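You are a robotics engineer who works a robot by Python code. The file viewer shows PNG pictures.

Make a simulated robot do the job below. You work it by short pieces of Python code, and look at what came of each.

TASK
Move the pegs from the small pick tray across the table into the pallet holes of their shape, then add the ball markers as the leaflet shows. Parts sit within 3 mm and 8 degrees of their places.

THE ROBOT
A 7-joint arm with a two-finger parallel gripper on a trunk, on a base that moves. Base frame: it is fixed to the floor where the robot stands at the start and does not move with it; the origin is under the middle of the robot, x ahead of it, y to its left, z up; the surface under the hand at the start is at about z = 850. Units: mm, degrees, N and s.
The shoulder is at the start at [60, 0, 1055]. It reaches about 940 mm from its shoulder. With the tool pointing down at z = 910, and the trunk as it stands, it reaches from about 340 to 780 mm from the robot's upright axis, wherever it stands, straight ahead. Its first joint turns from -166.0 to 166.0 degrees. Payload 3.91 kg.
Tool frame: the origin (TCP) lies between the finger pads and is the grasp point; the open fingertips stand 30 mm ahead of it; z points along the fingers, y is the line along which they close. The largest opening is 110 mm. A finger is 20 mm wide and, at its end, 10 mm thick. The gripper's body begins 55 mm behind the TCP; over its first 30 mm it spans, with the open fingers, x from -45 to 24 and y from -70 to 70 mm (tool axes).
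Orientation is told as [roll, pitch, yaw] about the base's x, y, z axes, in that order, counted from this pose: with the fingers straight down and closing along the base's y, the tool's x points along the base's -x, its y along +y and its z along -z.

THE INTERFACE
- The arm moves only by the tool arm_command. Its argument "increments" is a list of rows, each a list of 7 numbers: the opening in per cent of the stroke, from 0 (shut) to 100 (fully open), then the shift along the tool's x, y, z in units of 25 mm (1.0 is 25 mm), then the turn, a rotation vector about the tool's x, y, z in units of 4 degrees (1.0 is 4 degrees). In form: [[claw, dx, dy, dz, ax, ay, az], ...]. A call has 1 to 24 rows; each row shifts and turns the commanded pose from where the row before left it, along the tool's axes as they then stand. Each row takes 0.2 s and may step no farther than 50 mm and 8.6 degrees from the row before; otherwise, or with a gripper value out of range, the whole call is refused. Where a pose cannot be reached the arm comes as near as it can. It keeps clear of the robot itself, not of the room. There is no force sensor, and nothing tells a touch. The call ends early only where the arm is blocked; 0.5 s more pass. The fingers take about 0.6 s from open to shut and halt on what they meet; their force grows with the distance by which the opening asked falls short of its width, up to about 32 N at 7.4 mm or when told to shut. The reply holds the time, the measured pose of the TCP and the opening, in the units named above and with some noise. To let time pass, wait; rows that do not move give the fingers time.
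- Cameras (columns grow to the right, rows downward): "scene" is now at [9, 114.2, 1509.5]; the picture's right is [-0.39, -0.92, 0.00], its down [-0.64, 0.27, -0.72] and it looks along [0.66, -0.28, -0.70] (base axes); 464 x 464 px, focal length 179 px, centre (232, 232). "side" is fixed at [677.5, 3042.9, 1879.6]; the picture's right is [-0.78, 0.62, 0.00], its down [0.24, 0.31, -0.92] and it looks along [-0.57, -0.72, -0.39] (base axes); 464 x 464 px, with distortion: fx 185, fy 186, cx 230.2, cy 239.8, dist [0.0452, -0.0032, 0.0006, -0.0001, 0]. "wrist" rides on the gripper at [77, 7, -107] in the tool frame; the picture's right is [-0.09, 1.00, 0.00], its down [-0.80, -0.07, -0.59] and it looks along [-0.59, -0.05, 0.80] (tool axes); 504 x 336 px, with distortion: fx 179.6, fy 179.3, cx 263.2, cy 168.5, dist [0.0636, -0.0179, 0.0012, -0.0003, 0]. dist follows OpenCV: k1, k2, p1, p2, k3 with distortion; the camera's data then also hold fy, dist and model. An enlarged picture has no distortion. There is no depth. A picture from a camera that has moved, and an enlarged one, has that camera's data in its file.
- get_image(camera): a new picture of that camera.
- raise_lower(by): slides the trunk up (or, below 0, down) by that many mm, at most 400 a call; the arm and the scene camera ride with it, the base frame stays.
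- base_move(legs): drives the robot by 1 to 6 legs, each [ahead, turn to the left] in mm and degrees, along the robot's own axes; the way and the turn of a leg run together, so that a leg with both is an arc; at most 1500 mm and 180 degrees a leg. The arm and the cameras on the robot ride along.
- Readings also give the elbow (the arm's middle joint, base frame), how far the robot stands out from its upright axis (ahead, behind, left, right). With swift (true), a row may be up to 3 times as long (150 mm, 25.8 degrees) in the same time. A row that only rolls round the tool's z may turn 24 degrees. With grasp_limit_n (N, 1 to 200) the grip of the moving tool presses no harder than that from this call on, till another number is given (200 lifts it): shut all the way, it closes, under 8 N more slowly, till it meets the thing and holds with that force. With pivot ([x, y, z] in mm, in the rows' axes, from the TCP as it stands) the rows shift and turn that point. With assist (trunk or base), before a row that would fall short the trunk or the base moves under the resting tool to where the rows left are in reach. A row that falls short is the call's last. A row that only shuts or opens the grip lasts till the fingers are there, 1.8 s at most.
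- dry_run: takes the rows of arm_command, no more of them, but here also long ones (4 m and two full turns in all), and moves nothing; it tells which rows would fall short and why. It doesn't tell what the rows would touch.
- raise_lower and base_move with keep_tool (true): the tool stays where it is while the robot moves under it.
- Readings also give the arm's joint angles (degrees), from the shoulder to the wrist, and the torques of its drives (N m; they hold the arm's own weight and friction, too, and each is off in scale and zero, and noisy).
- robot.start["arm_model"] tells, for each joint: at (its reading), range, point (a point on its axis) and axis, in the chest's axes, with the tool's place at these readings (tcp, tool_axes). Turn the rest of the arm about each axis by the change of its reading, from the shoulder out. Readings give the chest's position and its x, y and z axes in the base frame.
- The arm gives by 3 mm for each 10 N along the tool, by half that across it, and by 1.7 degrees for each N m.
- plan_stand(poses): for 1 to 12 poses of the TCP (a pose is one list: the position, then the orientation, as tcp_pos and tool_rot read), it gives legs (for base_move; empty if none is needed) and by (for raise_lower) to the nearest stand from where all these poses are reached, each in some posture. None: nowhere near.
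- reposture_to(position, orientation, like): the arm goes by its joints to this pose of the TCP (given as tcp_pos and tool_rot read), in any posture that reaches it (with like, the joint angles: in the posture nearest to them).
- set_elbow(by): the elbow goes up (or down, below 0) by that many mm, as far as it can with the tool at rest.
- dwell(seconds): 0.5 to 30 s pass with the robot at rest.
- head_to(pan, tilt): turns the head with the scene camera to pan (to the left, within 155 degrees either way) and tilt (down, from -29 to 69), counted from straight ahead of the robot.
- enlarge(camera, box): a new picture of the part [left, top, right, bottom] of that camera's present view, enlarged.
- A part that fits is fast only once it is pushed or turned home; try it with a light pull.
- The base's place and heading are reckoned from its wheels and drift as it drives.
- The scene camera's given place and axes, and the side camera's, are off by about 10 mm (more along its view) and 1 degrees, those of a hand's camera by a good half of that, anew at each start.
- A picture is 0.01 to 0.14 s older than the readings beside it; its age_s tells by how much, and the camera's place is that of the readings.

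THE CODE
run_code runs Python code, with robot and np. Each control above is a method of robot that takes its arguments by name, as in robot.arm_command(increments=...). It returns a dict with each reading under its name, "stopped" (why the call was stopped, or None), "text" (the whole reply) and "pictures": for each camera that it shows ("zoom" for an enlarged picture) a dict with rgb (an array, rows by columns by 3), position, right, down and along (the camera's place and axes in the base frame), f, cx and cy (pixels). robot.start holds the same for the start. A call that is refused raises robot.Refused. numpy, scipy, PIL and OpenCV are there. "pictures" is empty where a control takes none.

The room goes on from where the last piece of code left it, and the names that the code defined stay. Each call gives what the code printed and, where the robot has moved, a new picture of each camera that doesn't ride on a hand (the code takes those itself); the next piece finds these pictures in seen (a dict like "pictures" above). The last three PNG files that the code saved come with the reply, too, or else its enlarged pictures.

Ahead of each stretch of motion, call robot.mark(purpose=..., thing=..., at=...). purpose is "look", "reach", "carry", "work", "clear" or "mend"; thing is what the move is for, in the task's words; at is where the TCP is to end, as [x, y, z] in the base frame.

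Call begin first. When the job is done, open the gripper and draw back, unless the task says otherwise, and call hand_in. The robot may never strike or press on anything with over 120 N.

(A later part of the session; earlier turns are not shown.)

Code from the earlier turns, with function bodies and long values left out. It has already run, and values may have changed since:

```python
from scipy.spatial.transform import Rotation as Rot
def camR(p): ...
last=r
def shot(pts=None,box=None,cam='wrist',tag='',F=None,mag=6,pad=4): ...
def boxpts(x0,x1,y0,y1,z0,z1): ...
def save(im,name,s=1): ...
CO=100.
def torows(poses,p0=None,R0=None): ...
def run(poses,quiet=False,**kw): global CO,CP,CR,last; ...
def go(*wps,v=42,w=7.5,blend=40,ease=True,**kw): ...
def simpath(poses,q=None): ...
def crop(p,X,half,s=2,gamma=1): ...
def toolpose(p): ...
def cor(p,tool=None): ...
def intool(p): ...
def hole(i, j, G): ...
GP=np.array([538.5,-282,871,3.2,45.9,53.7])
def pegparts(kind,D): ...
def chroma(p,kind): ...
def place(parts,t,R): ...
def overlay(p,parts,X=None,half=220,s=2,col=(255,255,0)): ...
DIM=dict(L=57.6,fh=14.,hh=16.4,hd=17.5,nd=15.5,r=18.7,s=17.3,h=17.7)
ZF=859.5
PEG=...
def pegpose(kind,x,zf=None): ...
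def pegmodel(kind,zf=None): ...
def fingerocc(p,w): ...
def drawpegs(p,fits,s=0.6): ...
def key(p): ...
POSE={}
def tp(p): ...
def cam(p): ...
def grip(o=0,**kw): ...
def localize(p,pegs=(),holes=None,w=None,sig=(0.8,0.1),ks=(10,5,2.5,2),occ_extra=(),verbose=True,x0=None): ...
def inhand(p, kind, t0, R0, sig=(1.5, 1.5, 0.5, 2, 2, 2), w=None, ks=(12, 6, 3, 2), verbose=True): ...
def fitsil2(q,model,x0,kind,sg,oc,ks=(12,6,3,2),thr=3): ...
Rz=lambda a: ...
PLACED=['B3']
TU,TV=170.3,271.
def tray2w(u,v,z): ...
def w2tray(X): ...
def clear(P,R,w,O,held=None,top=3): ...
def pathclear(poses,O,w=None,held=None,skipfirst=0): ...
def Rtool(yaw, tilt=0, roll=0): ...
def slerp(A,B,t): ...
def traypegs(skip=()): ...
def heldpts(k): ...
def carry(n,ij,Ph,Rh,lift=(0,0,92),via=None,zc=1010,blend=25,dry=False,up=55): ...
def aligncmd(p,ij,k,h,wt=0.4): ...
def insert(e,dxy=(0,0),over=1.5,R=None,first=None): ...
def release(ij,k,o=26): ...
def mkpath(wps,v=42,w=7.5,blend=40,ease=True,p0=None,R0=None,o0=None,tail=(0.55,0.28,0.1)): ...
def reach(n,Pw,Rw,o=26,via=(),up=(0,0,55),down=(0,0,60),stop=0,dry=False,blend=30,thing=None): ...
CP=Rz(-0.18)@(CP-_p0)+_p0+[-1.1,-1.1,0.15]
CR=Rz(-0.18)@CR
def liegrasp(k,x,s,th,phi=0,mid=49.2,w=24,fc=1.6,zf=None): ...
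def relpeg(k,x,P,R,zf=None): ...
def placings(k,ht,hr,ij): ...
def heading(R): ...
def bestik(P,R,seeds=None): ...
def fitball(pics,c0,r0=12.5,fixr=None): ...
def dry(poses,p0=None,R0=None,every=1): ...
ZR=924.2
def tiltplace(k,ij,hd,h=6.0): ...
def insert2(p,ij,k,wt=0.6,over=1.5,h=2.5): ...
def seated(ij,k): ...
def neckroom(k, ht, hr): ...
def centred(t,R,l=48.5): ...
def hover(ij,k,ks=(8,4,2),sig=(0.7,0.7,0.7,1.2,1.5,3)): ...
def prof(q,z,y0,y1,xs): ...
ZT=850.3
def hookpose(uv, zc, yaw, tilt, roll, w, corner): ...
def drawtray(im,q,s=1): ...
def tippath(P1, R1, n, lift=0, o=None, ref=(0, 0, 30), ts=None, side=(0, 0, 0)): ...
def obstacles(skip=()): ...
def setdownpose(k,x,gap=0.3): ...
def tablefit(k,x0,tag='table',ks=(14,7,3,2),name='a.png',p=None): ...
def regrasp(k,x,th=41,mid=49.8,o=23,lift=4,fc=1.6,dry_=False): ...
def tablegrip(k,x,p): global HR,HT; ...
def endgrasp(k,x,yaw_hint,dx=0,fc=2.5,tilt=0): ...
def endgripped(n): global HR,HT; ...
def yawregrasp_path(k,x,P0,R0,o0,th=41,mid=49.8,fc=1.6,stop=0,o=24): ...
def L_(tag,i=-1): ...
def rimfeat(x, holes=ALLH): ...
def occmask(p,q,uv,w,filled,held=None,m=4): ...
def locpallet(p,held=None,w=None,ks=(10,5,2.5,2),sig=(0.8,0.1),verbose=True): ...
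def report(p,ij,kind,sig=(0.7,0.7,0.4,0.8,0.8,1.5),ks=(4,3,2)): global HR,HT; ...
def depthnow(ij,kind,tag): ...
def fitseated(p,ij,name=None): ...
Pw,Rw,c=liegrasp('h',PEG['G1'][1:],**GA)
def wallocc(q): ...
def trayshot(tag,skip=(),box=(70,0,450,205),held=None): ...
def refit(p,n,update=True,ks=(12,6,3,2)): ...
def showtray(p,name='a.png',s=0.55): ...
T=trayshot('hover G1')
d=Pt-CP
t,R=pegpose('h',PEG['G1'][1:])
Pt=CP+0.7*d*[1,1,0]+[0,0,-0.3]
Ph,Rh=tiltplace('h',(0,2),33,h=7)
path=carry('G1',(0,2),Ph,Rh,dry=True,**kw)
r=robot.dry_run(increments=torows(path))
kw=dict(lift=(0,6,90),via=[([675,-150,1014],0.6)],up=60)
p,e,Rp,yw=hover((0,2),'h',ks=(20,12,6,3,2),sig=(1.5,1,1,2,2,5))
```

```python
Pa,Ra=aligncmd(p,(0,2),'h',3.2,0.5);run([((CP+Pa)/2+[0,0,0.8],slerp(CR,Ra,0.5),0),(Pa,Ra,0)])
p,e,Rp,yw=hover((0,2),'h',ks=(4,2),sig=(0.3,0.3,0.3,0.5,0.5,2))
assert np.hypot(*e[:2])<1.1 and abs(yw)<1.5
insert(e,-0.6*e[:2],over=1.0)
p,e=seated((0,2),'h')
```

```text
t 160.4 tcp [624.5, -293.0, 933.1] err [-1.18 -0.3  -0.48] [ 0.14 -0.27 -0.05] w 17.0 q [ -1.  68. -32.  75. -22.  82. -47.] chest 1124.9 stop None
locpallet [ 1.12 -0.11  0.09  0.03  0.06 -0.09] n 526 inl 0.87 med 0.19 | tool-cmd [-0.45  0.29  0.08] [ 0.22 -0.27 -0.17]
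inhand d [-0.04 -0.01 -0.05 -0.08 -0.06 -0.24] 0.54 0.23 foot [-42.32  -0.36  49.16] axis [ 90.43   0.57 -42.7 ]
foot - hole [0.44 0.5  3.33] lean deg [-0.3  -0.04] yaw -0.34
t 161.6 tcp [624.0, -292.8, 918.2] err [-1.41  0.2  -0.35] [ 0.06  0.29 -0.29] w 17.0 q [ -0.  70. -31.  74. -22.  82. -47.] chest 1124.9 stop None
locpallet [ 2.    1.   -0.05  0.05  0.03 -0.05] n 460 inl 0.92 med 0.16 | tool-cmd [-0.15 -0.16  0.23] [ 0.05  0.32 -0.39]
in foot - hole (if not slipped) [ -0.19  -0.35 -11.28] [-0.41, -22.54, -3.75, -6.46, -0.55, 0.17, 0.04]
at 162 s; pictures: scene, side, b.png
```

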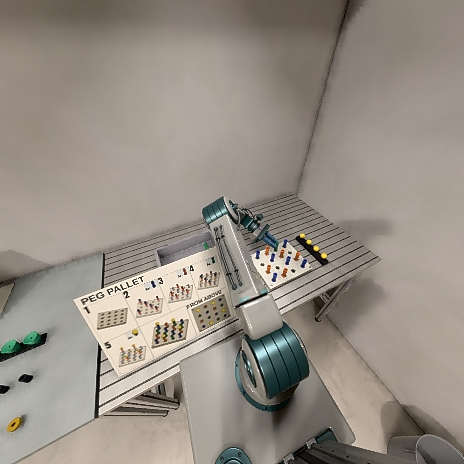

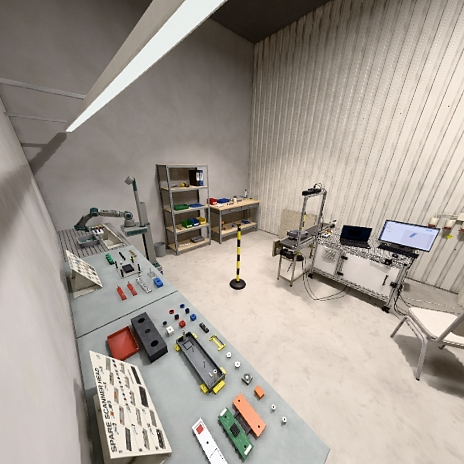

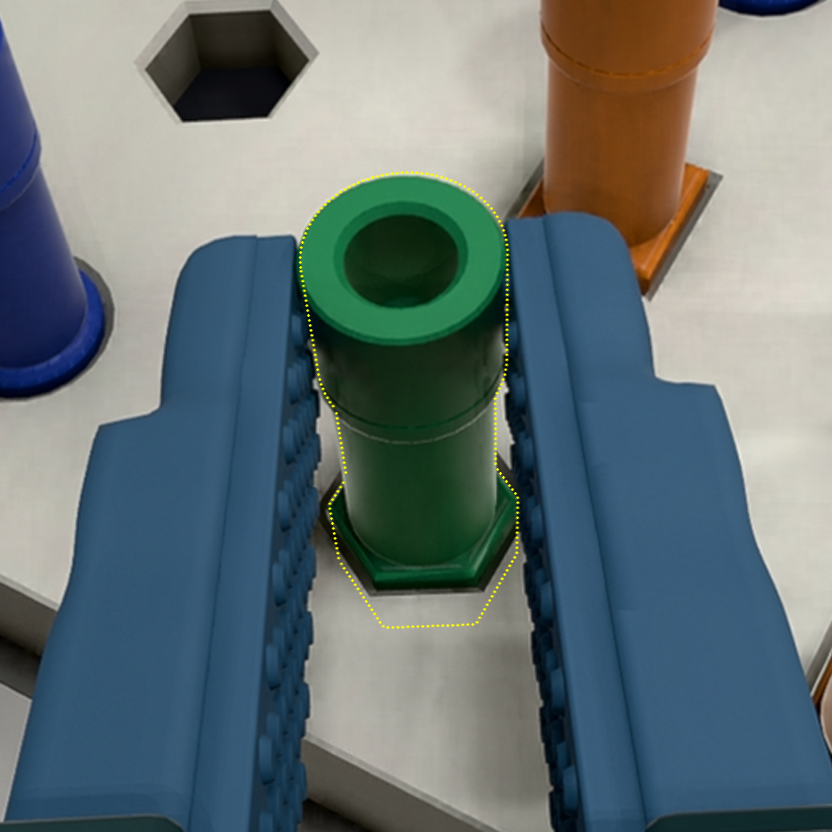

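```python
release((0,2),'h',23)
def liegrasp2(k,x,th,phi,l,w,fc=2.5,dyaw=0):
    # near-upright grasp; l is where the fingers' middle crosses the peg's axis
    t,Rp=pegpose(k,x);a=Rp[:,2];a2=Rz(dyaw)@a;n=Rot.from_rotvec(a2*np.radians(phi)).apply([0,0,1.]);c,sn=np.cos(np.radians(th)),np.sin(np.radians(th))
    z=-c*n-sn*a2;xx=c*a2-sn*n;R=np.array([xx,np.cross(z,xx),z]).T;tips=np.array(boxpts(-10,10,-w/2-10,w/2+10,0,0))@R.T
    d=(DIM[k]/2-fc+tips[:,2].min())/(-z[2]);return t+a*l-z*(30-d),R,round(float(d),1)
O=obstacles(['G5','floor','table']);res=[]
for th in(-12,-6,0):
    for phi in(-9,-6,-3,0,3,6,9):
        for l in(27,29,30,38,39,40,42):
            w=21 if l<31 else 22.5
            P,R,d=liegrasp2('h',PEG['G5'][1:],th,phi,l,w,1.8)
            if d>2.4:cl=clear(P,R,w,O,top=2);res.append((cl[0][0],th,phi,l,d,cl))
for r_ in sorted(res,reverse=True)[:8]:print(r_)
for r_ in sorted([r for r in res if r[3]<31],reverse=True)[:4]:print(r_)
Pw,Rw=endgrasp('h',PEG['G4'][1:],17,dx=5,tilt=-8);print('G4',clear(Pw,Rw,66,obstacles(['floor','table']),top=4))
qtray=np.array([-12,42,4,100,-1,52,-10.])
for spot in [(811,-143,176),(800,-230,150),(790,-280,135),(770,-310,115)]:
    Pw,Rw,c=liegrasp('h',spot,1,42,0,49.8,25,1.5,ZT);t,R=pegpose('h',spot,ZT);Rs=Rtool(spot[2]-180);Ps=t+R[:,2]*30+[0,0,24]
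    print(spot,clear(Pw,Rw,26,obstacles(['table']),top=2))
    q=simpath(mkpath([(np.array([670,-80,990.]),slerp(Rtool(20),Rs,0.5),0),(Ps+[0,0,60],Rs,0),(Ps,Rs,0),(Pw,Rw,0)],p0=[655,130,990],R0=Rtool(20)),qtray)
    ht,hr=relpeg('h',spot,Pw,Rw,ZT);Pp,Rp,_=min(placings('h',ht,hr,(1,0)),key=lambda o:abs(heading(o[1])+87))
    ps=mkpath([(Pw+[0,0,80],slerp(Rw,Rp,0.15),0),(Pp+[0,0,75],Rp,0),(Pp,Rp,0)],p0=Pw,R0=Rw);q=simpath(ps,q);print(len(ps))
```

```text
t 162.3 tcp [625.7, -292.0, 918.4] err [ 0.29  1.   -0.15] [-0.11  0.16  0.06] w 24.7 q [ -0.  70. -31.  74. -22.  82. -46.] chest 1124.9 stop None
(5.5, 0, -9, 38, 3.8, [(5.5, 'finger', 'left wall'), (5.9, 'finger', 'near wall')])
(5.1, 0, -9, 39, 3.8, [(5.1, 'finger', 'near wall'), (6.0, 'finger', 'left wall')])
(5.0, -6, -9, 39, 2.8, [(5.0, 'finger', 'left wall'), (5.8, 'finger', 'near wall')])
(4.9, -6, -9, 40, 2.8, [(4.9, 'finger', 'near wall'), (5.5, 'finger', 'left wall')])
(4.5, -6, -6, 40, 3.9, [(4.5, 'finger', 'left wall'), (4.8, 'finger', 'near wall')])
(4.5, -6, -9, 38, 2.8, [(4.5, 'finger', 'left wall'), (6.7, 'finger', 'near wall')])
(4.4, 0, -6, 39, 4.9, [(4.4, 'finger', 'near wall'), (5.0, 'finger', 'left wall')])
(4.4, 0, -6, 38, 4.9, [(4.4, 'finger', 'left wall'), (5.3, 'finger', 'near wall')])
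(2.0, 0, -9, 30, 4.0, [(2.0, 'finger', 'left wall'), (13.2, 'finger', 'near wall')])
(1.5, 0, -9, 29, 4.0, [(1.5, 'finger', 'left wall'), (14.0, 'finger', 'near wall')])
(1.0, -6, -9, 30, 2.9, [(1.0, 'finger', 'left wall'), (13.9, 'finger', 'near wall')])
(0.9, 0, -6, 30, 5.0, [(0.9, 'finger', 'left wall'), (12.5, 'finger', 'near wall')])
G4 [(1.0, 'finger', 'near wall'), (4.2, 'finger', 'G4'), (18.4, 'body', 'leaflet stand'), (25.1, 'body', 'near wall')]
(811, -143, 176) [(21.5, 'body', 'right wall'), (26.8, 'body', 'pallet')]
sim: leaflet clearance [142.  93.  64.  18.] ikerr 0.0 q end [ 34.  49.  21. 116.   2. -24. -25.] limit margin [130.  64. 126.  31. 155.  66. 147.]
sim: leaflet clearance [213.  94. 106. 124.] ikerr 0.0 q end [44. 50. -2. 99. 32. 74. 20.] limit margin [120.  68. 126.  31. 132.  36. 149.]
20
(800, -230, 150) [(30.7, 'body', 'pallet'), (43.0, 'body', (0, 0))]
sim: leaflet clearance [139.  69.  64.  18.] ikerr 0.0 q end [ 10.  48.  -8. 114.  14. -22.   2.] limit margin [150.  62. 136.  33. 150.  63. 164.]
sim: leaflet clearance [182.  78. 116. 145.] ikerr 0.0 q end [39. 50. -9. 99. 36. 77. 16.] limit margin [125.  68. 137.  34. 128.  34. 153.]
19
(790, -280, 135) [(27.7, 'body', 'pallet'), (41.1, 'body', 'near wall')]
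sim: leaflet clearance [136.  55.  64.  18.] ikerr 0.0 q end [ -3.  53. -25. 109.  19. -14.  19.] limit margin [148.  60. 122.  36. 145.  61. 153.]
sim: leaflet clearance [157.  72. 135. 165.] ikerr 0.0 q end [ 37.  51. -11.  99.  37.  77.  15.] limit margin [127.  67. 122.  39. 127.  33. 153.]
18
(770, -310, 115) [(34.7, 'body', 'right wall'), (46.2, 'body', 'near wall')]
sim: leaflet clearance [91. 30. 64. 18.] ikerr 0.0 q end [-18.  63. -45. 102.  19.   3.  47.] limit margin [146.  55. 102.  36. 144.  60. 125.]
sim: leaflet clearance [115.  51. 152. 177.] ikerr 0.0 q end [ 36.  51. -12.  99.  38.  78.  14.] limit margin [128.  59. 104.  45. 126.  33. 127.]
17
at 162 s; pictures: scene, side
```

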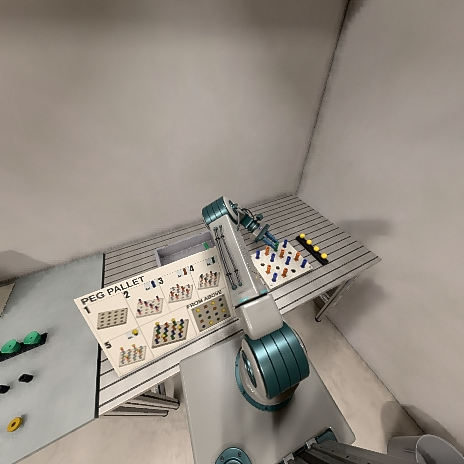

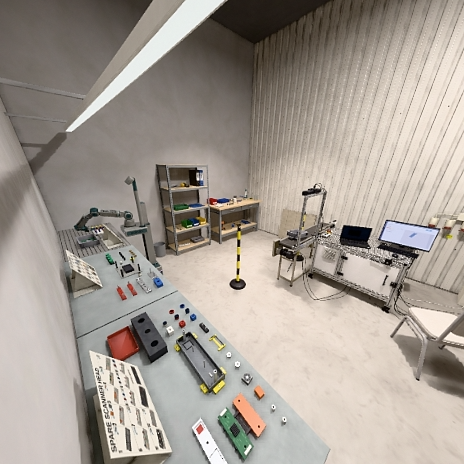

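```python
G5A=dict(th=-5,phi=-7,l=39.5,w=22.5,fc=1.8)
Pw,Rw,d_=liegrasp2('h',PEG['G5'][1:],**G5A);print(d_,Rw[:,2],clear(Pw,Rw,22.5,obstacles(['G5','floor','table']),top=4))
dn=np.array([22,-18,95.])
kw=dict(o=20.3,via=[([700,-90,1000],0.65)],up=(0,0,52),down=dn,stop=24)
path=reach('G5',Pw,Rw,dry=True,**kw);dry(path,every=2)
simpath(mkpath([(Pw,Rw,20)],p0=path[-1][0],R0=Rw),simpath(path))
```

```text
3.7 [-0.14  0.05 -0.99] [(4.7, 'finger', 'left wall'), (5.2, 'finger', 'near wall'), (25.1, 'body', 'left wall'), (29.5, 'body', 'near wall')]
sim: leaflet clearance [61. 64. 97. 64.] ikerr 0.0 q end [-26.  43.  -7. 100.  15.  45. -28.] limit margin [138.  50. 115.  47. 142.  32. 123.]
path clearance [((3.5, 0), ('finger', (0, 2))), ((9.7, 0), ('finger', (0, 1))), ((9.7, 17), ('finger', 'left wall')), ((10.2, 17), ('finger', 'near wall')), ((12.6, 17), ('finger', 'G5')), ((24.8, 17), ('finger', 'floor'))]
18
dry: every row is in reach
sim: leaflet clearance [61. 64. 97. 64.] ikerr 0.0 q end [-26.  43.  -7. 100.  15.  45. -28.] limit margin [138.  50. 115.  47. 142.  32. 123.]
sim: leaflet clearance [182.  56.  95.  83.] ikerr 0.0 q end [-26.  45.  -7. 101.  15.  42. -28.] limit margin [138.  73. 140.  46. 149.  73. 144.]
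at 162 s; pictures: scene, side
```

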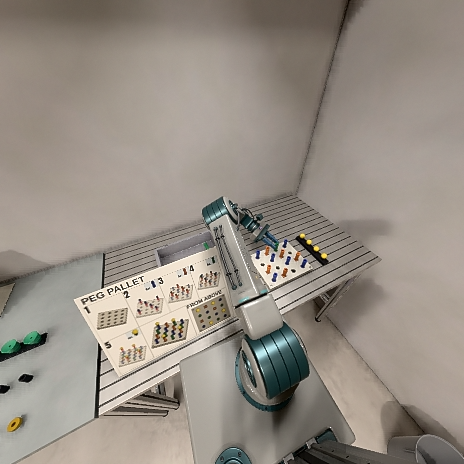

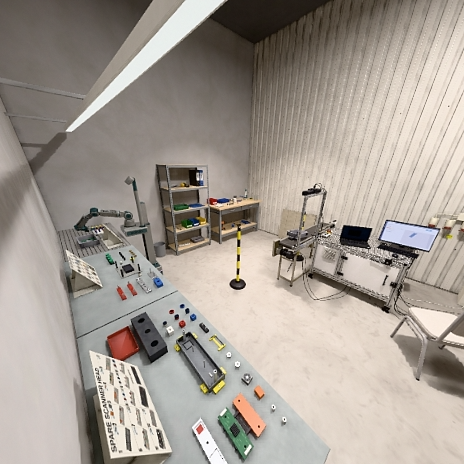

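```python
robot.mark(purpose='reach',thing='green peg',at=list(map(float,Pw)));run(path)
T=trayshot('hover G5');refit(T,'G5',update=False);showtray(T)
```

```text
t 166.2 tcp [654.9, 194.1, 918.0] err [-0.42  0.97  0.74] [-0.16  0.17  0.22] w 22.1 q [-26.  43.  -7. 100.  14.  45. -27.] chest 1124.7 stop None
localize [ 0.45 -0.48 -0.32  0.02 -0.03 -0.09] n 187 inl 0.88 med 0.37 | tool-cmd [ 0.81 -0.43  1.  ] [-0.13 -0.01  0.14]
refit G5 [ 0.04  0.02 -0.06] 0.75 0.49
at 166 s; pictures: scene, side, a.png
```

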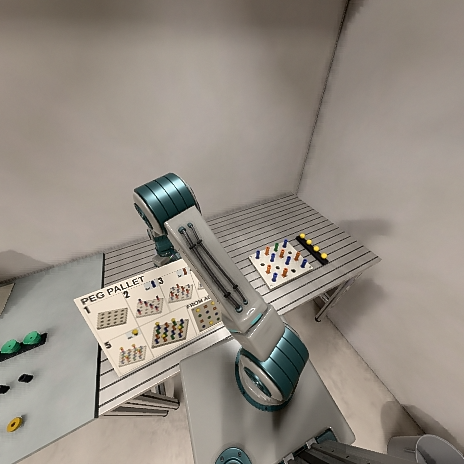

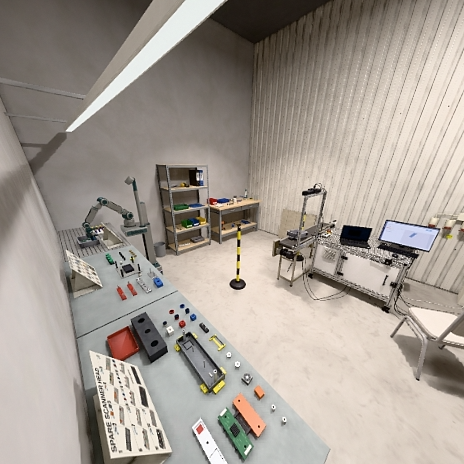

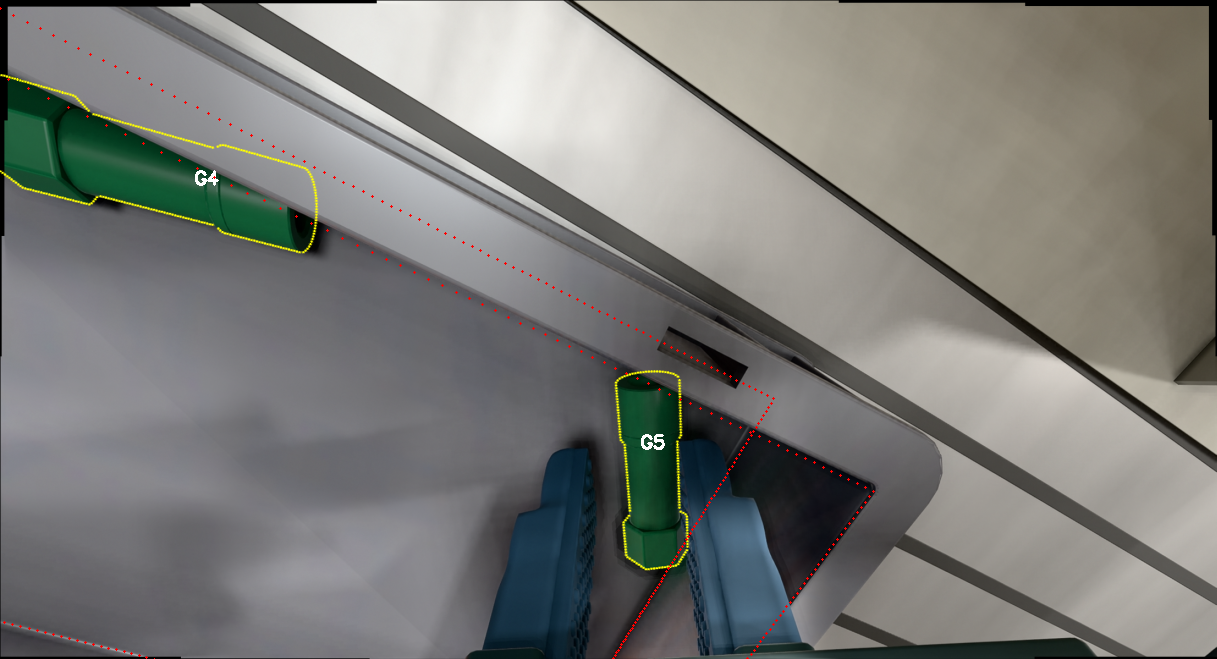

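```python
Pt,Rt=tp(T);d=Pt-CP;Pc=Pw-0.6*d;nz=-Rw[:,2]
path=[(Pc+nz*s,Rw,CO) for s in (17,8,2.5,0)];OFF=0.6*d;pathclear(path,obstacles(['table']),w=22.1);OFF=np.zeros(3)
run(path)
assert last['tcp_pos'][2]-CP[2]<2.8
grip(0)
G_=trayshot('grip G5',skip=['G5']);Pt,Rt=tp(G_);t,R=pegpose('h',PEG['G5'][1:]);HT,HR=centred(Rt.T@(t-Pt),Rt.T@R,44)
ht0,hr0=HT.copy(),HR.copy();HT,HR=inhand(G_,'h',HT,HR,sig=(0.4,0.5,0.6,1.5,1,3),ks=(10,5,3,2));save(overlay(intool(G_),place(pegparts('h',DIM),HT,HR),half=260,s=1.5),'a.png')
spot=(812,-230,150)
Ps,Rs=setdownpose('h',spot,0.7);print(clear(Ps,Rs,26,obstacles(['G5']),top=2))
path=mkpath([(CP+nz*20+[2,-1,0],None,0),(CP+dn*0.92,None,0),([745,-60,990],slerp(CR,Rs,0.7),0),(Ps+[0,5,60],Rs,0),(Ps,Rs,0)],blend=25,w=8.3);q=simpath(path);print(len(path));pathclear(path[:-1],obstacles(['G5']),w=17,held=heldpts('h'))
```

```text
path clearance [((1.8, 3), ('finger', 'floor')), ((2.2, 2), ('finger', 'G5')), ((4.9, 3), ('finger', 'left wall')), ((5.4, 3), ('finger', 'near wall')), ((25.1, 3), ('body', 'left wall')), ((29.5, 3), ('body', 'near wall'))]
t 167.5 tcp [649.8, 199.9, 894.3] err [0.29 2.16 0.63] [-0.16  0.17  0.22] w 22.1 q [-26.  45.  -6. 100.  14.  42. -27.] chest 1124.7 stop None
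t 168.0 tcp [649.9, 200.2, 894.1] err [0.39 2.46 0.43] [-0.16  0.17  0.22] w 17.1 q [-26.  46.  -6. 100.  14.  42. -27.] chest 1124.7 stop None
code21:35: RuntimeWarning: Mean of empty slice.
  if verbose:print('localize',x,'n',len(r),'inl',round((abs(r)<1).mean(),2),'med',round(np.median(abs(r)),2),'| tool-cmd',tp(p)[0]-CP,np.degrees(Rot.from_matrix(tp(p)[1]@CR.T).as_rotvec()))
numpy/_core/_methods.py:144: RuntimeWarning: invalid value encountered in scalar divide
  ret = ret.dtype.type(ret / rcount)
numpy/_core/fromnumeric.py:3860: RuntimeWarning: Mean of empty slice.
  return _methods._mean(a, axis=axis, dtype=dtype,
localize [0. 0. 0. 0. 0. 0.] n 0 inl nan med nan | tool-cmd [-0.94 -0.02 -0.52] [-0.11  0.19  0.21]
inhand d [-0.56  0.31  1.29 -0.07  2.06  0.76] 0.48 0.29 foot [-39.24  -0.17  23.78] axis [99.84  0.65  5.61]
[(2.0, 'finger', 'table'), (80.6, 'body', 'table')]
sim: leaflet clearance [116.  68.  97.  63.] ikerr 0.0 q end [ 11.  61. -21.  72.  32.  56. -13.] limit margin [139.  57. 125.  47. 132.  55. 145.]
16
path clearance [((3.6, 0), ('peg', 'left wall')), ((4.9, 14), ('peg', 'table')), ((6.8, 14), ('finger', 'table')), ((6.9, 0), ('peg', 'near wall')), ((8.1, 0), ('finger', 'left wall')), ((8.5, 0), ('finger', 'near wall'))]
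at 168 s; pictures: scene, side, a.png
```

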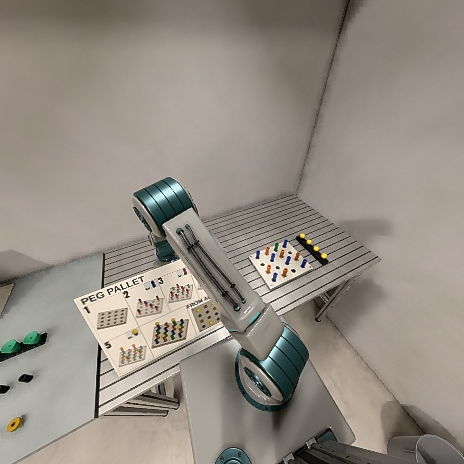

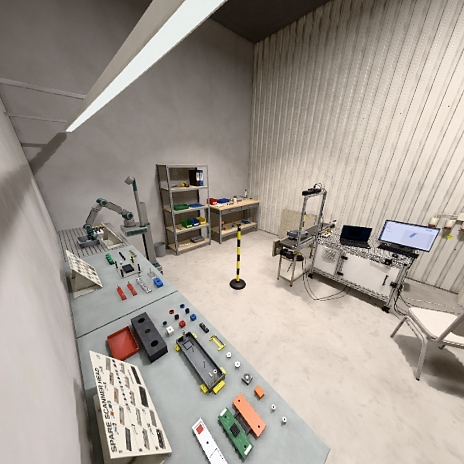

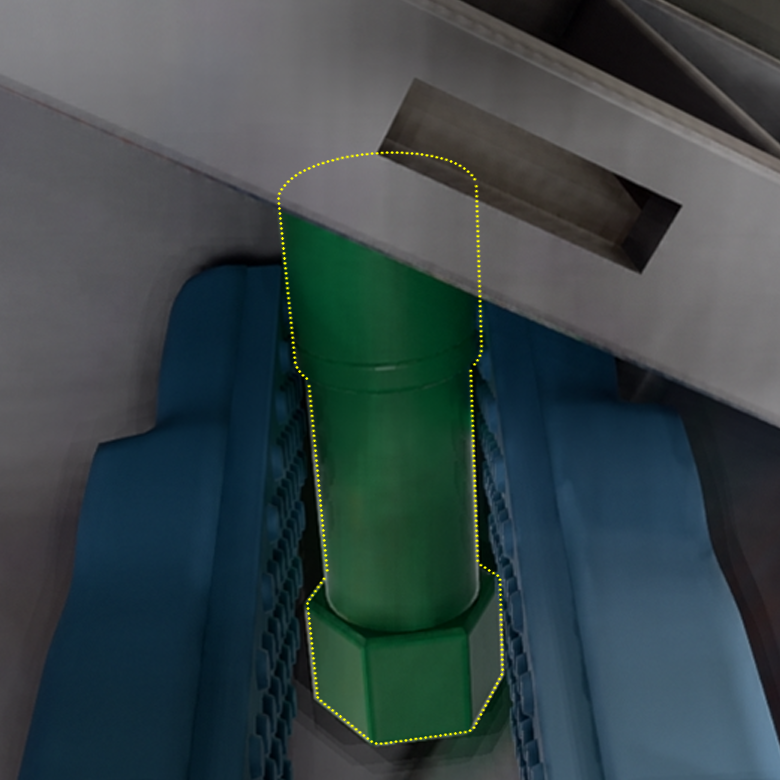

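```python
HT,HR=ht0,hr0
Ps,Rs=setdownpose('h',spot,1.0)
path=mkpath([(CP+nz*20+[2,-1,0],None,0),(CP+dn*0.92,None,0),([745,-60,990],slerp(CR,Rs,0.7),0),(Ps+[0,5,60],Rs,0),(Ps,Rs,0)],blend=25,w=8.3)
robot.mark(purpose='carry',thing='green peg',at=list(map(float,Ps)));run(path)
robot.mark(purpose='clear',thing='green peg',at=list(map(float,Ps)));grip(24)
PLACED.append('G5')
p,xs_=tablefit('h',spot)
assert np.abs(xs_-spot).max()<3
Pw,Rw=regrasp('h',xs_,th=42,o=24,fc=1.4)
p,x2=tablefit('h',xs_,name='b.png')
Pt,Rt=tp(p);t,R=pegpose('h',x2,ZT);print('head in tool',Rt.T@(t+R[:,2]*49.2-Pt),'planned',Rw.T@(pegpose('h',xs_,ZT)[0]+R[:,2]*49.2-Pw))
```

```text
t 171.5 tcp [777.3, -212.9, 885.1] err [-0.13  0.54  0.1 ] [-0.11 -0.29  0.01] w 17.1 q [ 11.  61. -21.  71.  31.  58. -11.] chest 1125.1 stop None
t 172.1 tcp [777.6, -213.0, 886.6] err [0.17 0.44 1.6 ] [0.28 0.19 0.  ] w 25.8 q [ 11.  62. -21.  70.  31.  59. -11.] chest 1125.1 stop None
table fit [-1.15  0.93 -0.04] 0.42 1.24 tool-cmd [0.15 0.32 0.66]
sim: leaflet clearance [120.  87. 122. 201.] ikerr 0.0 q end [ 23.  49.   9. 111.  32. -26. -25.] limit margin [141.  59. 126.  36. 124.  63. 144.]
path clearance [((1.4, 8), ('finger', 'table')), ((31.0, 8), ('body', 'pallet')), ((37.6, 8), ('body', 'right wall')), ((37.6, 8), ('body', 'near wall')), ((38.8, 8), ('body', 'table')), ((52.6, 8), ('body', (0, 0)))]
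(np.float64(1.1), np.float64(15.1)) 9
t 174.5 tcp [755.3, -195.1, 880.7] err [-0.8   2.32  0.01] [ 0.1   0.17 -0.16] w 25.8 q [ 23.  49.   9. 111.  33. -26. -26.] chest 1125.5 stop None
table fit [-1.07  0.65 -0.17] 0.49 0.9 tool-cmd [-0.99  1.28  0.04]
head in tool [ 3.69 -0.41 25.55] planned [ 3.93  0.15 25.34]
at 174 s; pictures: scene, side, a.png, b.png
```

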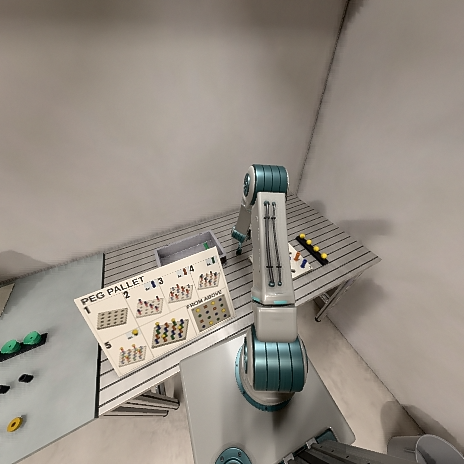

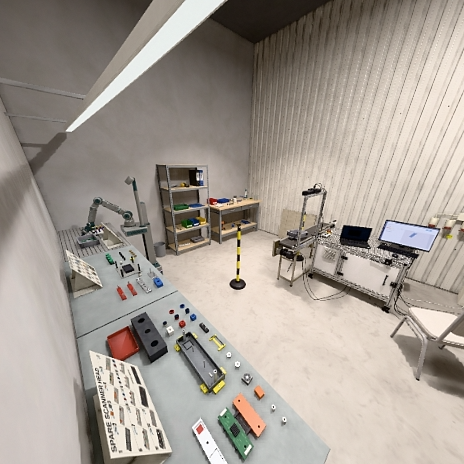

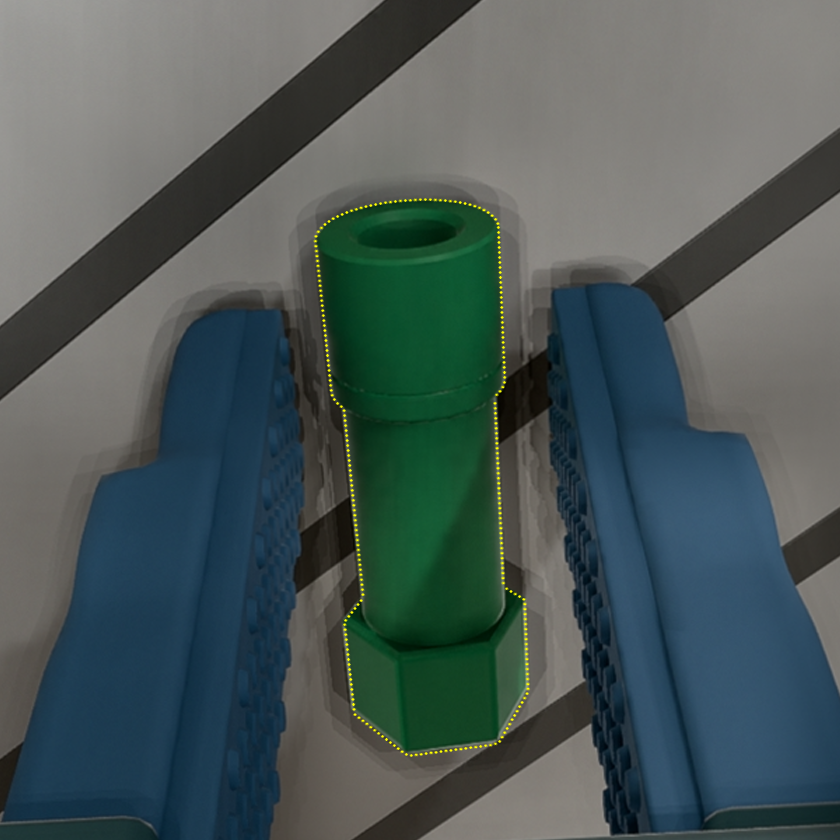

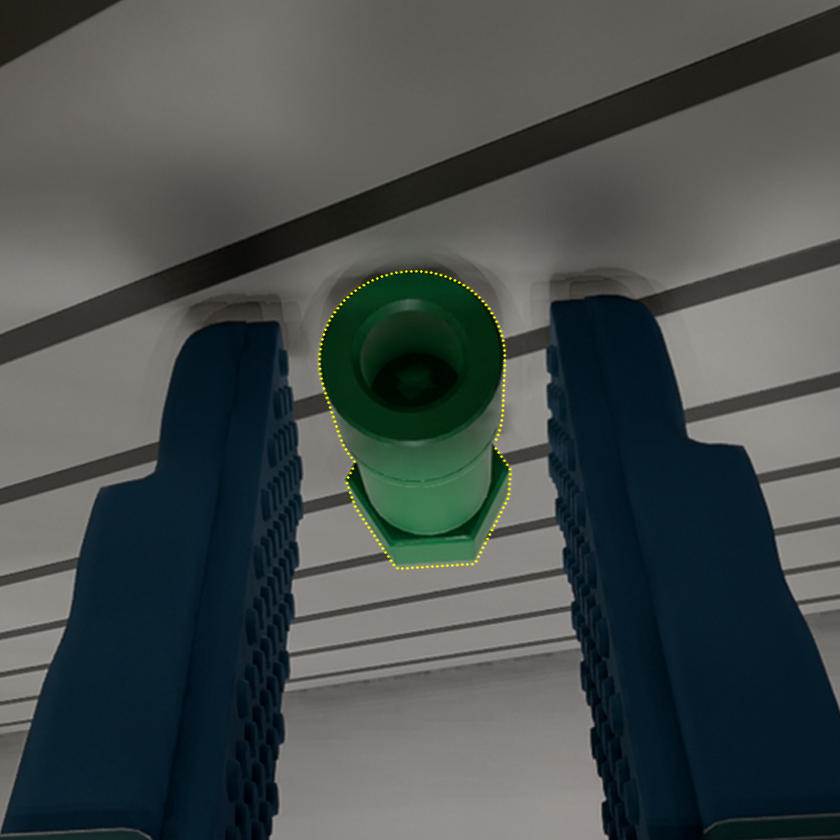

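```python
tablegrip('h',x2,p)
Ph,Rh=tiltplace('h',(1,0),-87)
kw=dict(lift=(0,0,50),via=[([690,-210,1005],0.5)],up=66)
PLACED.remove('G5')
path=carry('G5',(1,0),Ph,Rh,dry=True,**kw)
r=robot.dry_run(increments=torows(path));print(r['text']);assert 'every row' in r['text']
```

```text
t 175.0 tcp [755.4, -195.2, 880.5] err [-0.7   2.22 -0.19] [ 0.1   0.17 -0.16] w 16.6 q [ 23.  49.   9. 111.  33. -26. -26.] chest 1125.5 stop None
inhand d [ 0.19  0.01 -0.52 -1.14  0.4  -2.28] 0.95 0.18 foot [-33.25  -0.79  58.82] axis [ 74.03   1.45 -67.21]
heading -85 seated clearance [(13.1, 'finger', (1, 1)), (13.1, 'body', (1, 2))]
sim: leaflet clearance [175.  88. 111. 148.] ikerr 0.0 q end [ 21.  54. -34.  99.  49.  89.   4.] limit margin [141.  64. 109.  35. 109.  23. 140.]
path clearance [((8.9, 17), ('peg', 'pallet')), ((18.4, 17), ('finger', (0, 0))), ((19.0, 12), ('peg', (0, 0))), ((19.3, 17), ('finger', (2, 0))), ((26.8, 15), ('peg', (2, 0))), ((26.8, 17), ('finger', (1, 1)))]
19
every row is in reach
at 175 s; pictures: scene, side, a.png
```

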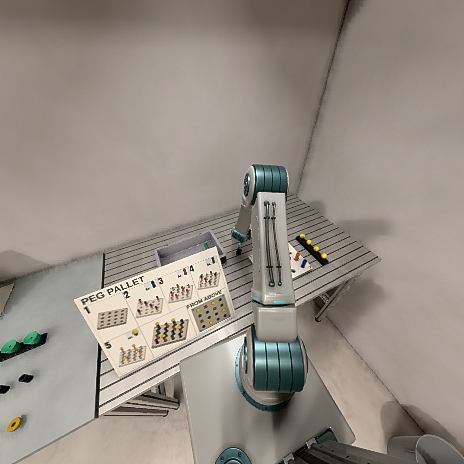

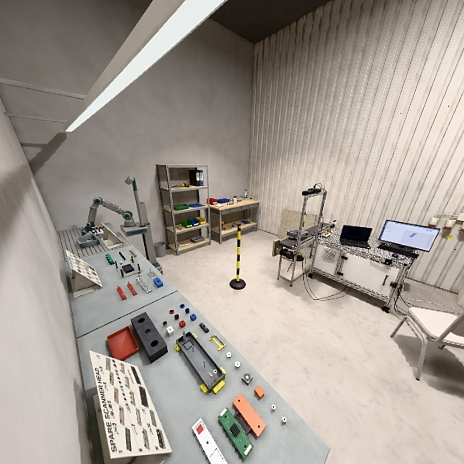

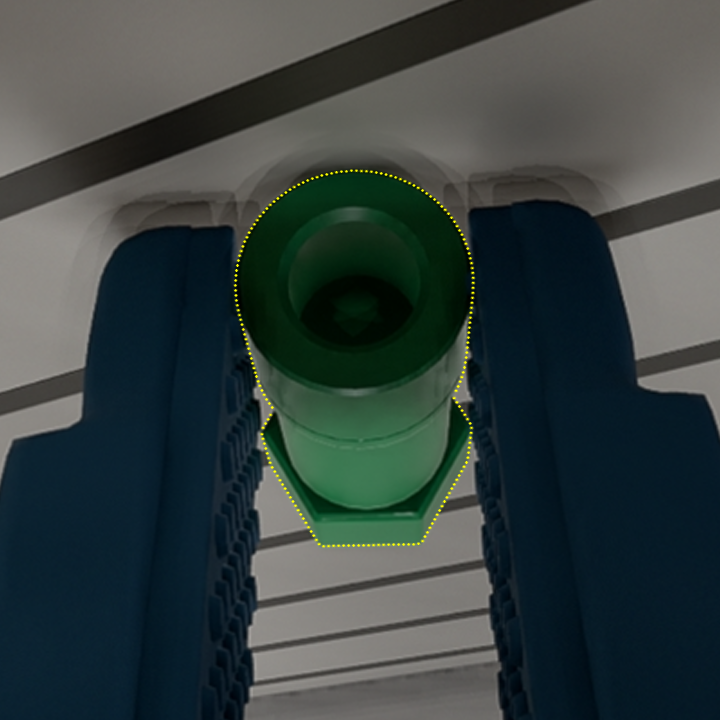

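```python
carry('G5',(1,0),Ph,Rh,**kw)
p,e,Rp,yw=hover((1,0),'h',ks=(6,3,2),sig=(0.4,0.4,0.3,0.8,0.8,2))
```

```text
sim: leaflet clearance [175.  88. 111. 148.] ikerr 0.0 q end [ 21.  54. -34.  99.  49.  89.   4.] limit margin [141.  64. 109.  35. 109.  23. 140.]
path clearance [((8.9, 17), ('peg', 'pallet')), ((18.4, 17), ('finger', (0, 0))), ((19.0, 12), ('peg', (0, 0))), ((19.3, 17), ('finger', (2, 0))), ((26.8, 15), ('peg', (2, 0))), ((26.8, 17), ('finger', (1, 1)))]
19
t 179.3 tcp [552.7, -225.8, 939.8] err [-0.39 -1.49 -1.3 ] [ 0.25 -0.01 -0.15] w 16.6 q [ 22.  54. -33.  99.  48.  88.   4.] chest 1125.5 stop None
locpallet [ 1.34  0.81  0.91  0.   -0.12  0.06] n 156 inl 0.85 med 0.18 | tool-cmd [-0.01 -0.37 -0.33] [ 0.19 -0.06 -0.11]
inhand d [-0.07 -0.02 -0.01  0.23 -0.22 -0.12] 0.7 0.18 foot [-33.34  -0.62  58.73] axis [ 74.3    1.07 -66.92]
foot - hole [ 0.29 -0.26  5.73] lean deg [-0.3   0.02] yaw -0.24
at 179 s; pictures: scene, side, b.png
```

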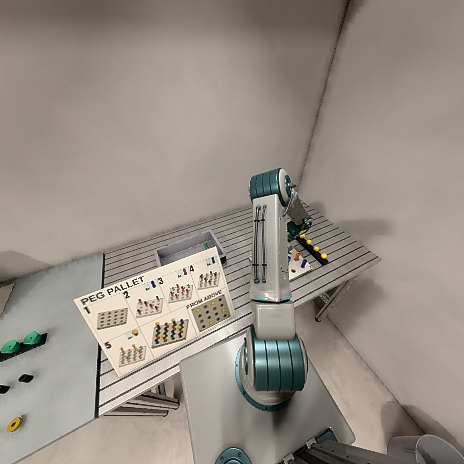

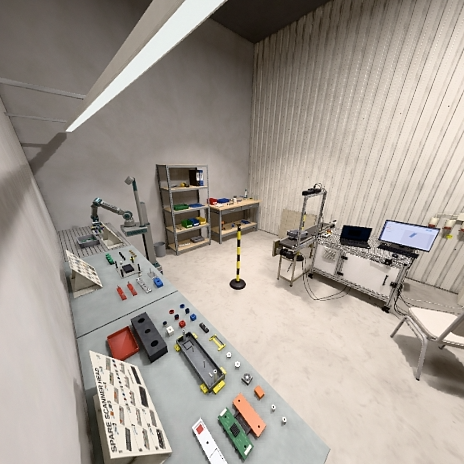

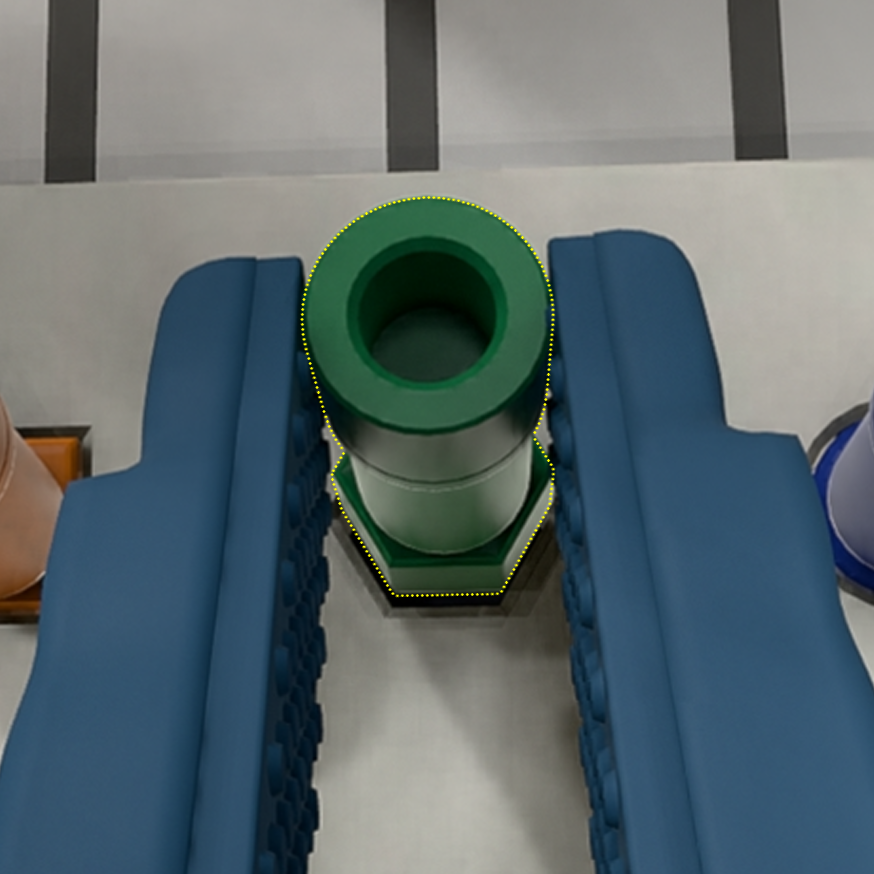

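```python
insert2(p,(1,0),'h',over=1.2)
p,e=seated((1,0),'h')
assert e[2]<-9.7
release((1,0),'h',23)
for hint,dx,tilt in((-163,-8,6),(17,8,-13)):
    Pw,Rw=endgrasp('h',PEG['G4'][1:],hint,dx=dx,tilt=tilt,fc=2);print(hint,clear(Pw,Rw,66,obstacles(['floor','table']),top=3))
    path=reach('G4',Pw,Rw,o=60,via=[([680,-100,1000],0.75)],up=(0,0,52),down=(20,0,95),stop=24,dry=True);q=simpath(path);q=simpath(mkpath([(Pw,Rw,60)],p0=path[-1][0],R0=Rw),q)
    ht,hr=relpeg('h',PEG['G4'][1:],Pw,Rw);t,R=pegpose('h',spot,ZT);Rs=R@hr.T;Ps=t-Rs@ht
    q=simpath(mkpath([(Pw+[20,0,88],None,0),([745,-80,990],slerp(Rw,Rs,0.7),0),(Ps+[0,5,60],Rs,0),(Ps,Rs,0)],p0=Pw,R0=Rw),q)
    p2,Pw2,Rw2=yawregrasp_path('h',spot,Ps,Rs,60,th=42);q=simpath(p2,q)
    ht,hr=relpeg('h',spot,Pw2,Rw2,ZT);Pp,Rp,_=min(placings('h',ht,hr,(2,1)),key=lambda o:abs(heading(o[1])+87))
    q=simpath(mkpath([(Pw2+[0,0,80],slerp(Rw2,Rp,0.15),0),(Pp+[0,0,75],Rp,0),(Pp,Rp,0)],p0=Pw2,R0=Rw2),q)
```

```text
t 180.4 tcp [551.9, -223.6, 925.6] err [-1.32  0.61  2.27] [ 0.14 -0.33  0.21] w 16.6 q [ 22.  55. -32.  98.  49.  87.   3.] chest 1125.6 stop None
locpallet [ 1.1   0.94  1.08  0.04 -0.02 -0.09] n 150 inl 0.85 med 0.15 | tool-cmd [-0.17 -0.37  2.56] [ 0.15 -0.33  0.03]
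in foot - hole (if not slipped) [ 0.09 -0.19 -9.16] [0.0, -16.71, -1.99, -2.83, -0.17, 0.14, 0.03]
Traceback (most recent call last):
  File "code94", line 4, in <module>
    assert e[2]<-9.7
           ^^^^^^^^^
AssertionError
at 180 s; pictures: scene, side, b.png
```

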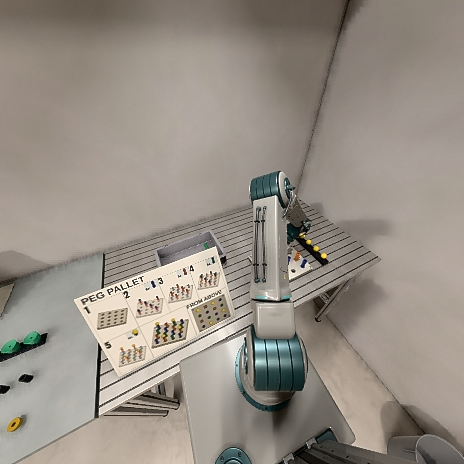

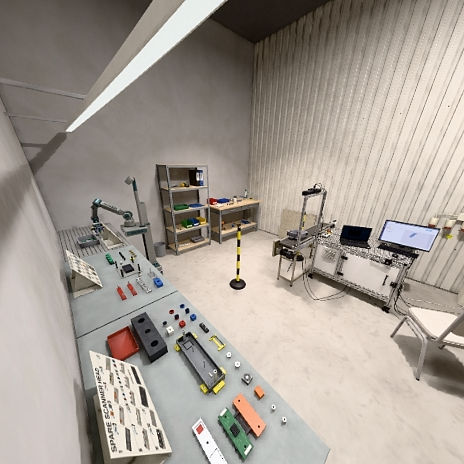

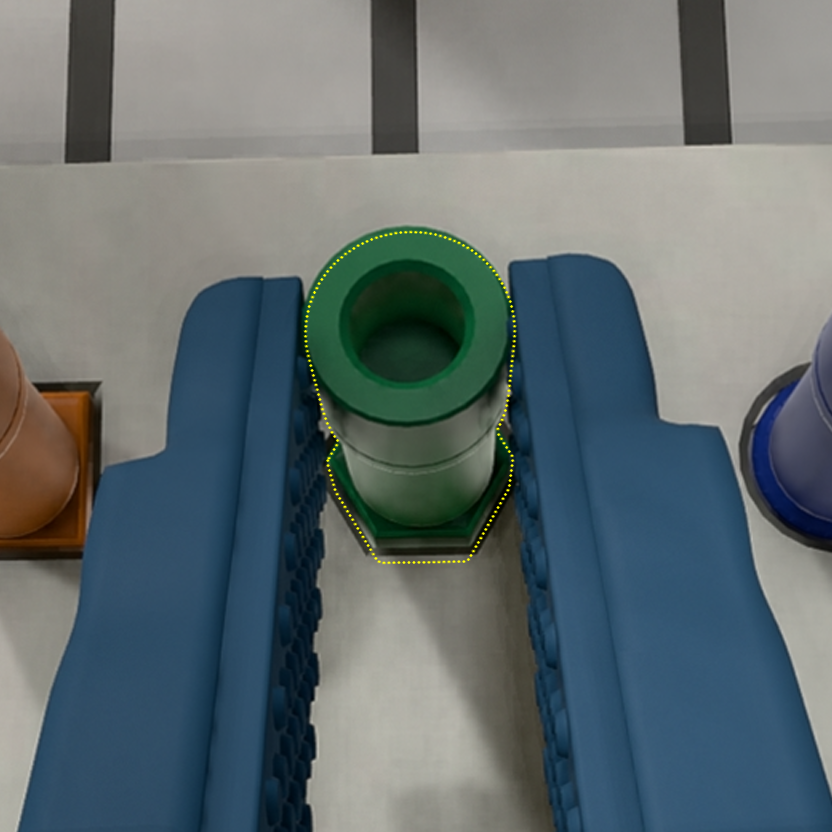

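```python
pb=p;print('before',fitseated(pb,(1,0)))
release((1,0),'h',23)
p=shot(box=[60,0,440,205],tag='released');locpallet(p)
for ij in((1,0),(2,0),(0,0)):print(ij,fitseated(p,ij))
save(np.hstack([crop(cam(a),hole(1,0,GP)+[0,0,15],130,2.6,0.8)['rgb'] for a in (pb,p)]),'b.png')
for hint,dx,tilt in((-163,-8,6),(17,8,-13)):
    Pw,Rw=endgrasp('h',PEG['G4'][1:],hint,dx=dx,tilt=tilt,fc=2);print(hint,clear(Pw,Rw,66,obstacles(['floor','table']),top=3))
    path=reach('G4',Pw,Rw,o=60,via=[([680,-100,1000],0.75)],up=(0,0,52),down=(20,0,95),stop=24,dry=True);q=simpath(path);q=simpath(mkpath([(Pw,Rw,60)],p0=path[-1][0],R0=Rw),q)
    ht,hr=relpeg('h',PEG['G4'][1:],Pw,Rw);t,R=pegpose('h',spot,ZT);Rs=R@hr.T;Ps=t-Rs@ht
    q=simpath(mkpath([(Pw+[20,0,88],None,0),([745,-80,990],slerp(Rw,Rs,0.7),0),(Ps+[0,5,60],Rs,0),(Ps,Rs,0)],p0=Pw,R0=Rw),q)
    p2,Pw2,Rw2=yawregrasp_path('h',spot,Ps,Rs,60,th=42);q=simpath(p2,q)
    ht,hr=relpeg('h',spot,Pw2,Rw2,ZT);Pp,Rp,_=min(placings('h',ht,hr,(2,1)),key=lambda o:abs(heading(o[1])+87))
    q=simpath(mkpath([(Pw2+[0,0,80],slerp(Rw2,Rp,0.15),0),(Pp+[0,0,75],Rp,0),(Pp,Rp,0)],p0=Pw2,R0=Rw2),q)
```

```text
before (array([ 0.14, -0.46, -0.26, -0.39]), 0.63, 0.57)
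t 181.1 tcp [552.7, -221.8, 921.9] err [-0.52  2.41 -1.43] [-0.03  0.19  0.  ] w 25.0 q [ 22.  56. -32.  98.  49.  87.   4.] chest 1125.4 stop None
locpallet [ 0.22  0.39  0.16  0.02 -0.08 -0.01] n 152 inl 0.93 med 0.19 | tool-cmd [-0.69  1.35  0.05] [-0.06  0.22  0.01]
(1, 0) (array([ 0.06, -0.43,  0.18, -1.14]), 0.62, 0.24)
(2, 0) (array([0.26, 0.1 , 0.18, 0.41]), 0.96, 0.2)
(0, 0) (array([ 0.04, -0.09,  0.  , -0.13]), 0.85, 0.21)
-163 [(3.9, 'finger', 'near wall'), (4.2, 'finger', 'G4'), (23.8, 'body', 'near wall')]
sim: leaflet clearance [160.  49.  86. 165.] ikerr 0.0 q end [-49.  57. -56. 106.  55.  57. 129.] limit margin [114.  61.  86.  39. 108.  25.  40.]
path clearance [((3.6, 0), ('finger', (1, 0))), ((8.9, 18), ('finger', 'near wall')), ((9.5, 18), ('finger', 'G4')), ((14.1, 0), ('finger', (0, 0))), ((14.4, 0), ('finger', (2, 0))), ((19.5, 0), ('finger', (1, 1)))]
19
sim: leaflet clearance [160.  49.  86. 165.] ikerr 0.0 q end [-49.  57. -56. 106.  55.  57. 129.] limit margin [114.  61.  86.  39. 108.  25.  40.]
sim: leaflet clearance [149.  34.  86. 212.] ikerr 0.0 q end [-48.  59. -54. 107.  57.  54. 128.] limit margin [116.  59.  93.  40. 107.  61.  44.]
sim: leaflet clearance [ 56.  46.  88. 203.] ikerr 0.0 q end [ -6.  70. -46.  70.  44.  60.  79.] limit margin [115.  48.  87.  41. 109.  51.  41.]
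sim: leaflet clearance [ 60.  67. 117. 192.] ikerr 0.0 q end [  7.  49. -11. 111.  12. -20.   6.] limit margin [149.  49.  99.  36. 120.  55.  94.]
sim: leaflet clearance [176.  78. 122. 156.] ikerr 0.0 q end [47. 52. -8. 95. 30. 79. 14.] limit margin [117.  66. 136.  37. 134.  31. 155.]
17 [(4.0, 'finger', 'near wall'), (4.2, 'finger', 'G4'), (26.6, 'body', 'near wall')]
sim: leaflet clearance [178.  77. 109.  66.] ikerr 0.0 q end [-24.  46. -20. 100.  16.  51. -20.] limit margin [140.  65. 113.  47. 116.  25. 151.]
path clearance [((3.6, 0), ('finger', (1, 0))), ((8.9, 20), ('finger', 'near wall')), ((10.8, 20), ('finger', 'G4')), ((14.1, 0), ('finger', (0, 0))), ((14.4, 0), ('finger', (2, 0))), ((19.3, 0), ('finger', (1, 1)))]
21
sim: leaflet clearance [178.  77. 109.  66.] ikerr 0.0 q end [-24.  46. -20. 100.  16.  51. -20.] limit margin [140.  65. 113.  47. 116.  25. 151.]
sim: leaflet clearance [171.  64. 113.  84.] ikerr 0.0 q end [-24.  48. -19. 101.  16.  48. -21.] limit margin [140.  70. 128.  46. 148.  67. 151.]
sim: leaflet clearance [ 95.  75. 113.  68.] ikerr 0.0 q end [  7.  63. -15.  67.   1.  55. -75.] limit margin [140.  55. 126.  47. 148.  55.  97.]
sim: leaflet clearance [100.  92. 124. 196.] ikerr 0.0 q end [ 27.  50.  14. 111.  36. -27. -31.] limit margin [137.  56. 132.  36. 126.  60.  98.]
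sim: leaflet clearance [175.  96. 122. 156.] ikerr 0.0 q end [ 26.  59. -39.  95.  48.  92.  -2.] limit margin [138.  59. 105.  37. 101.  19. 131.]
at 181 s; pictures: scene, side, b.png
```

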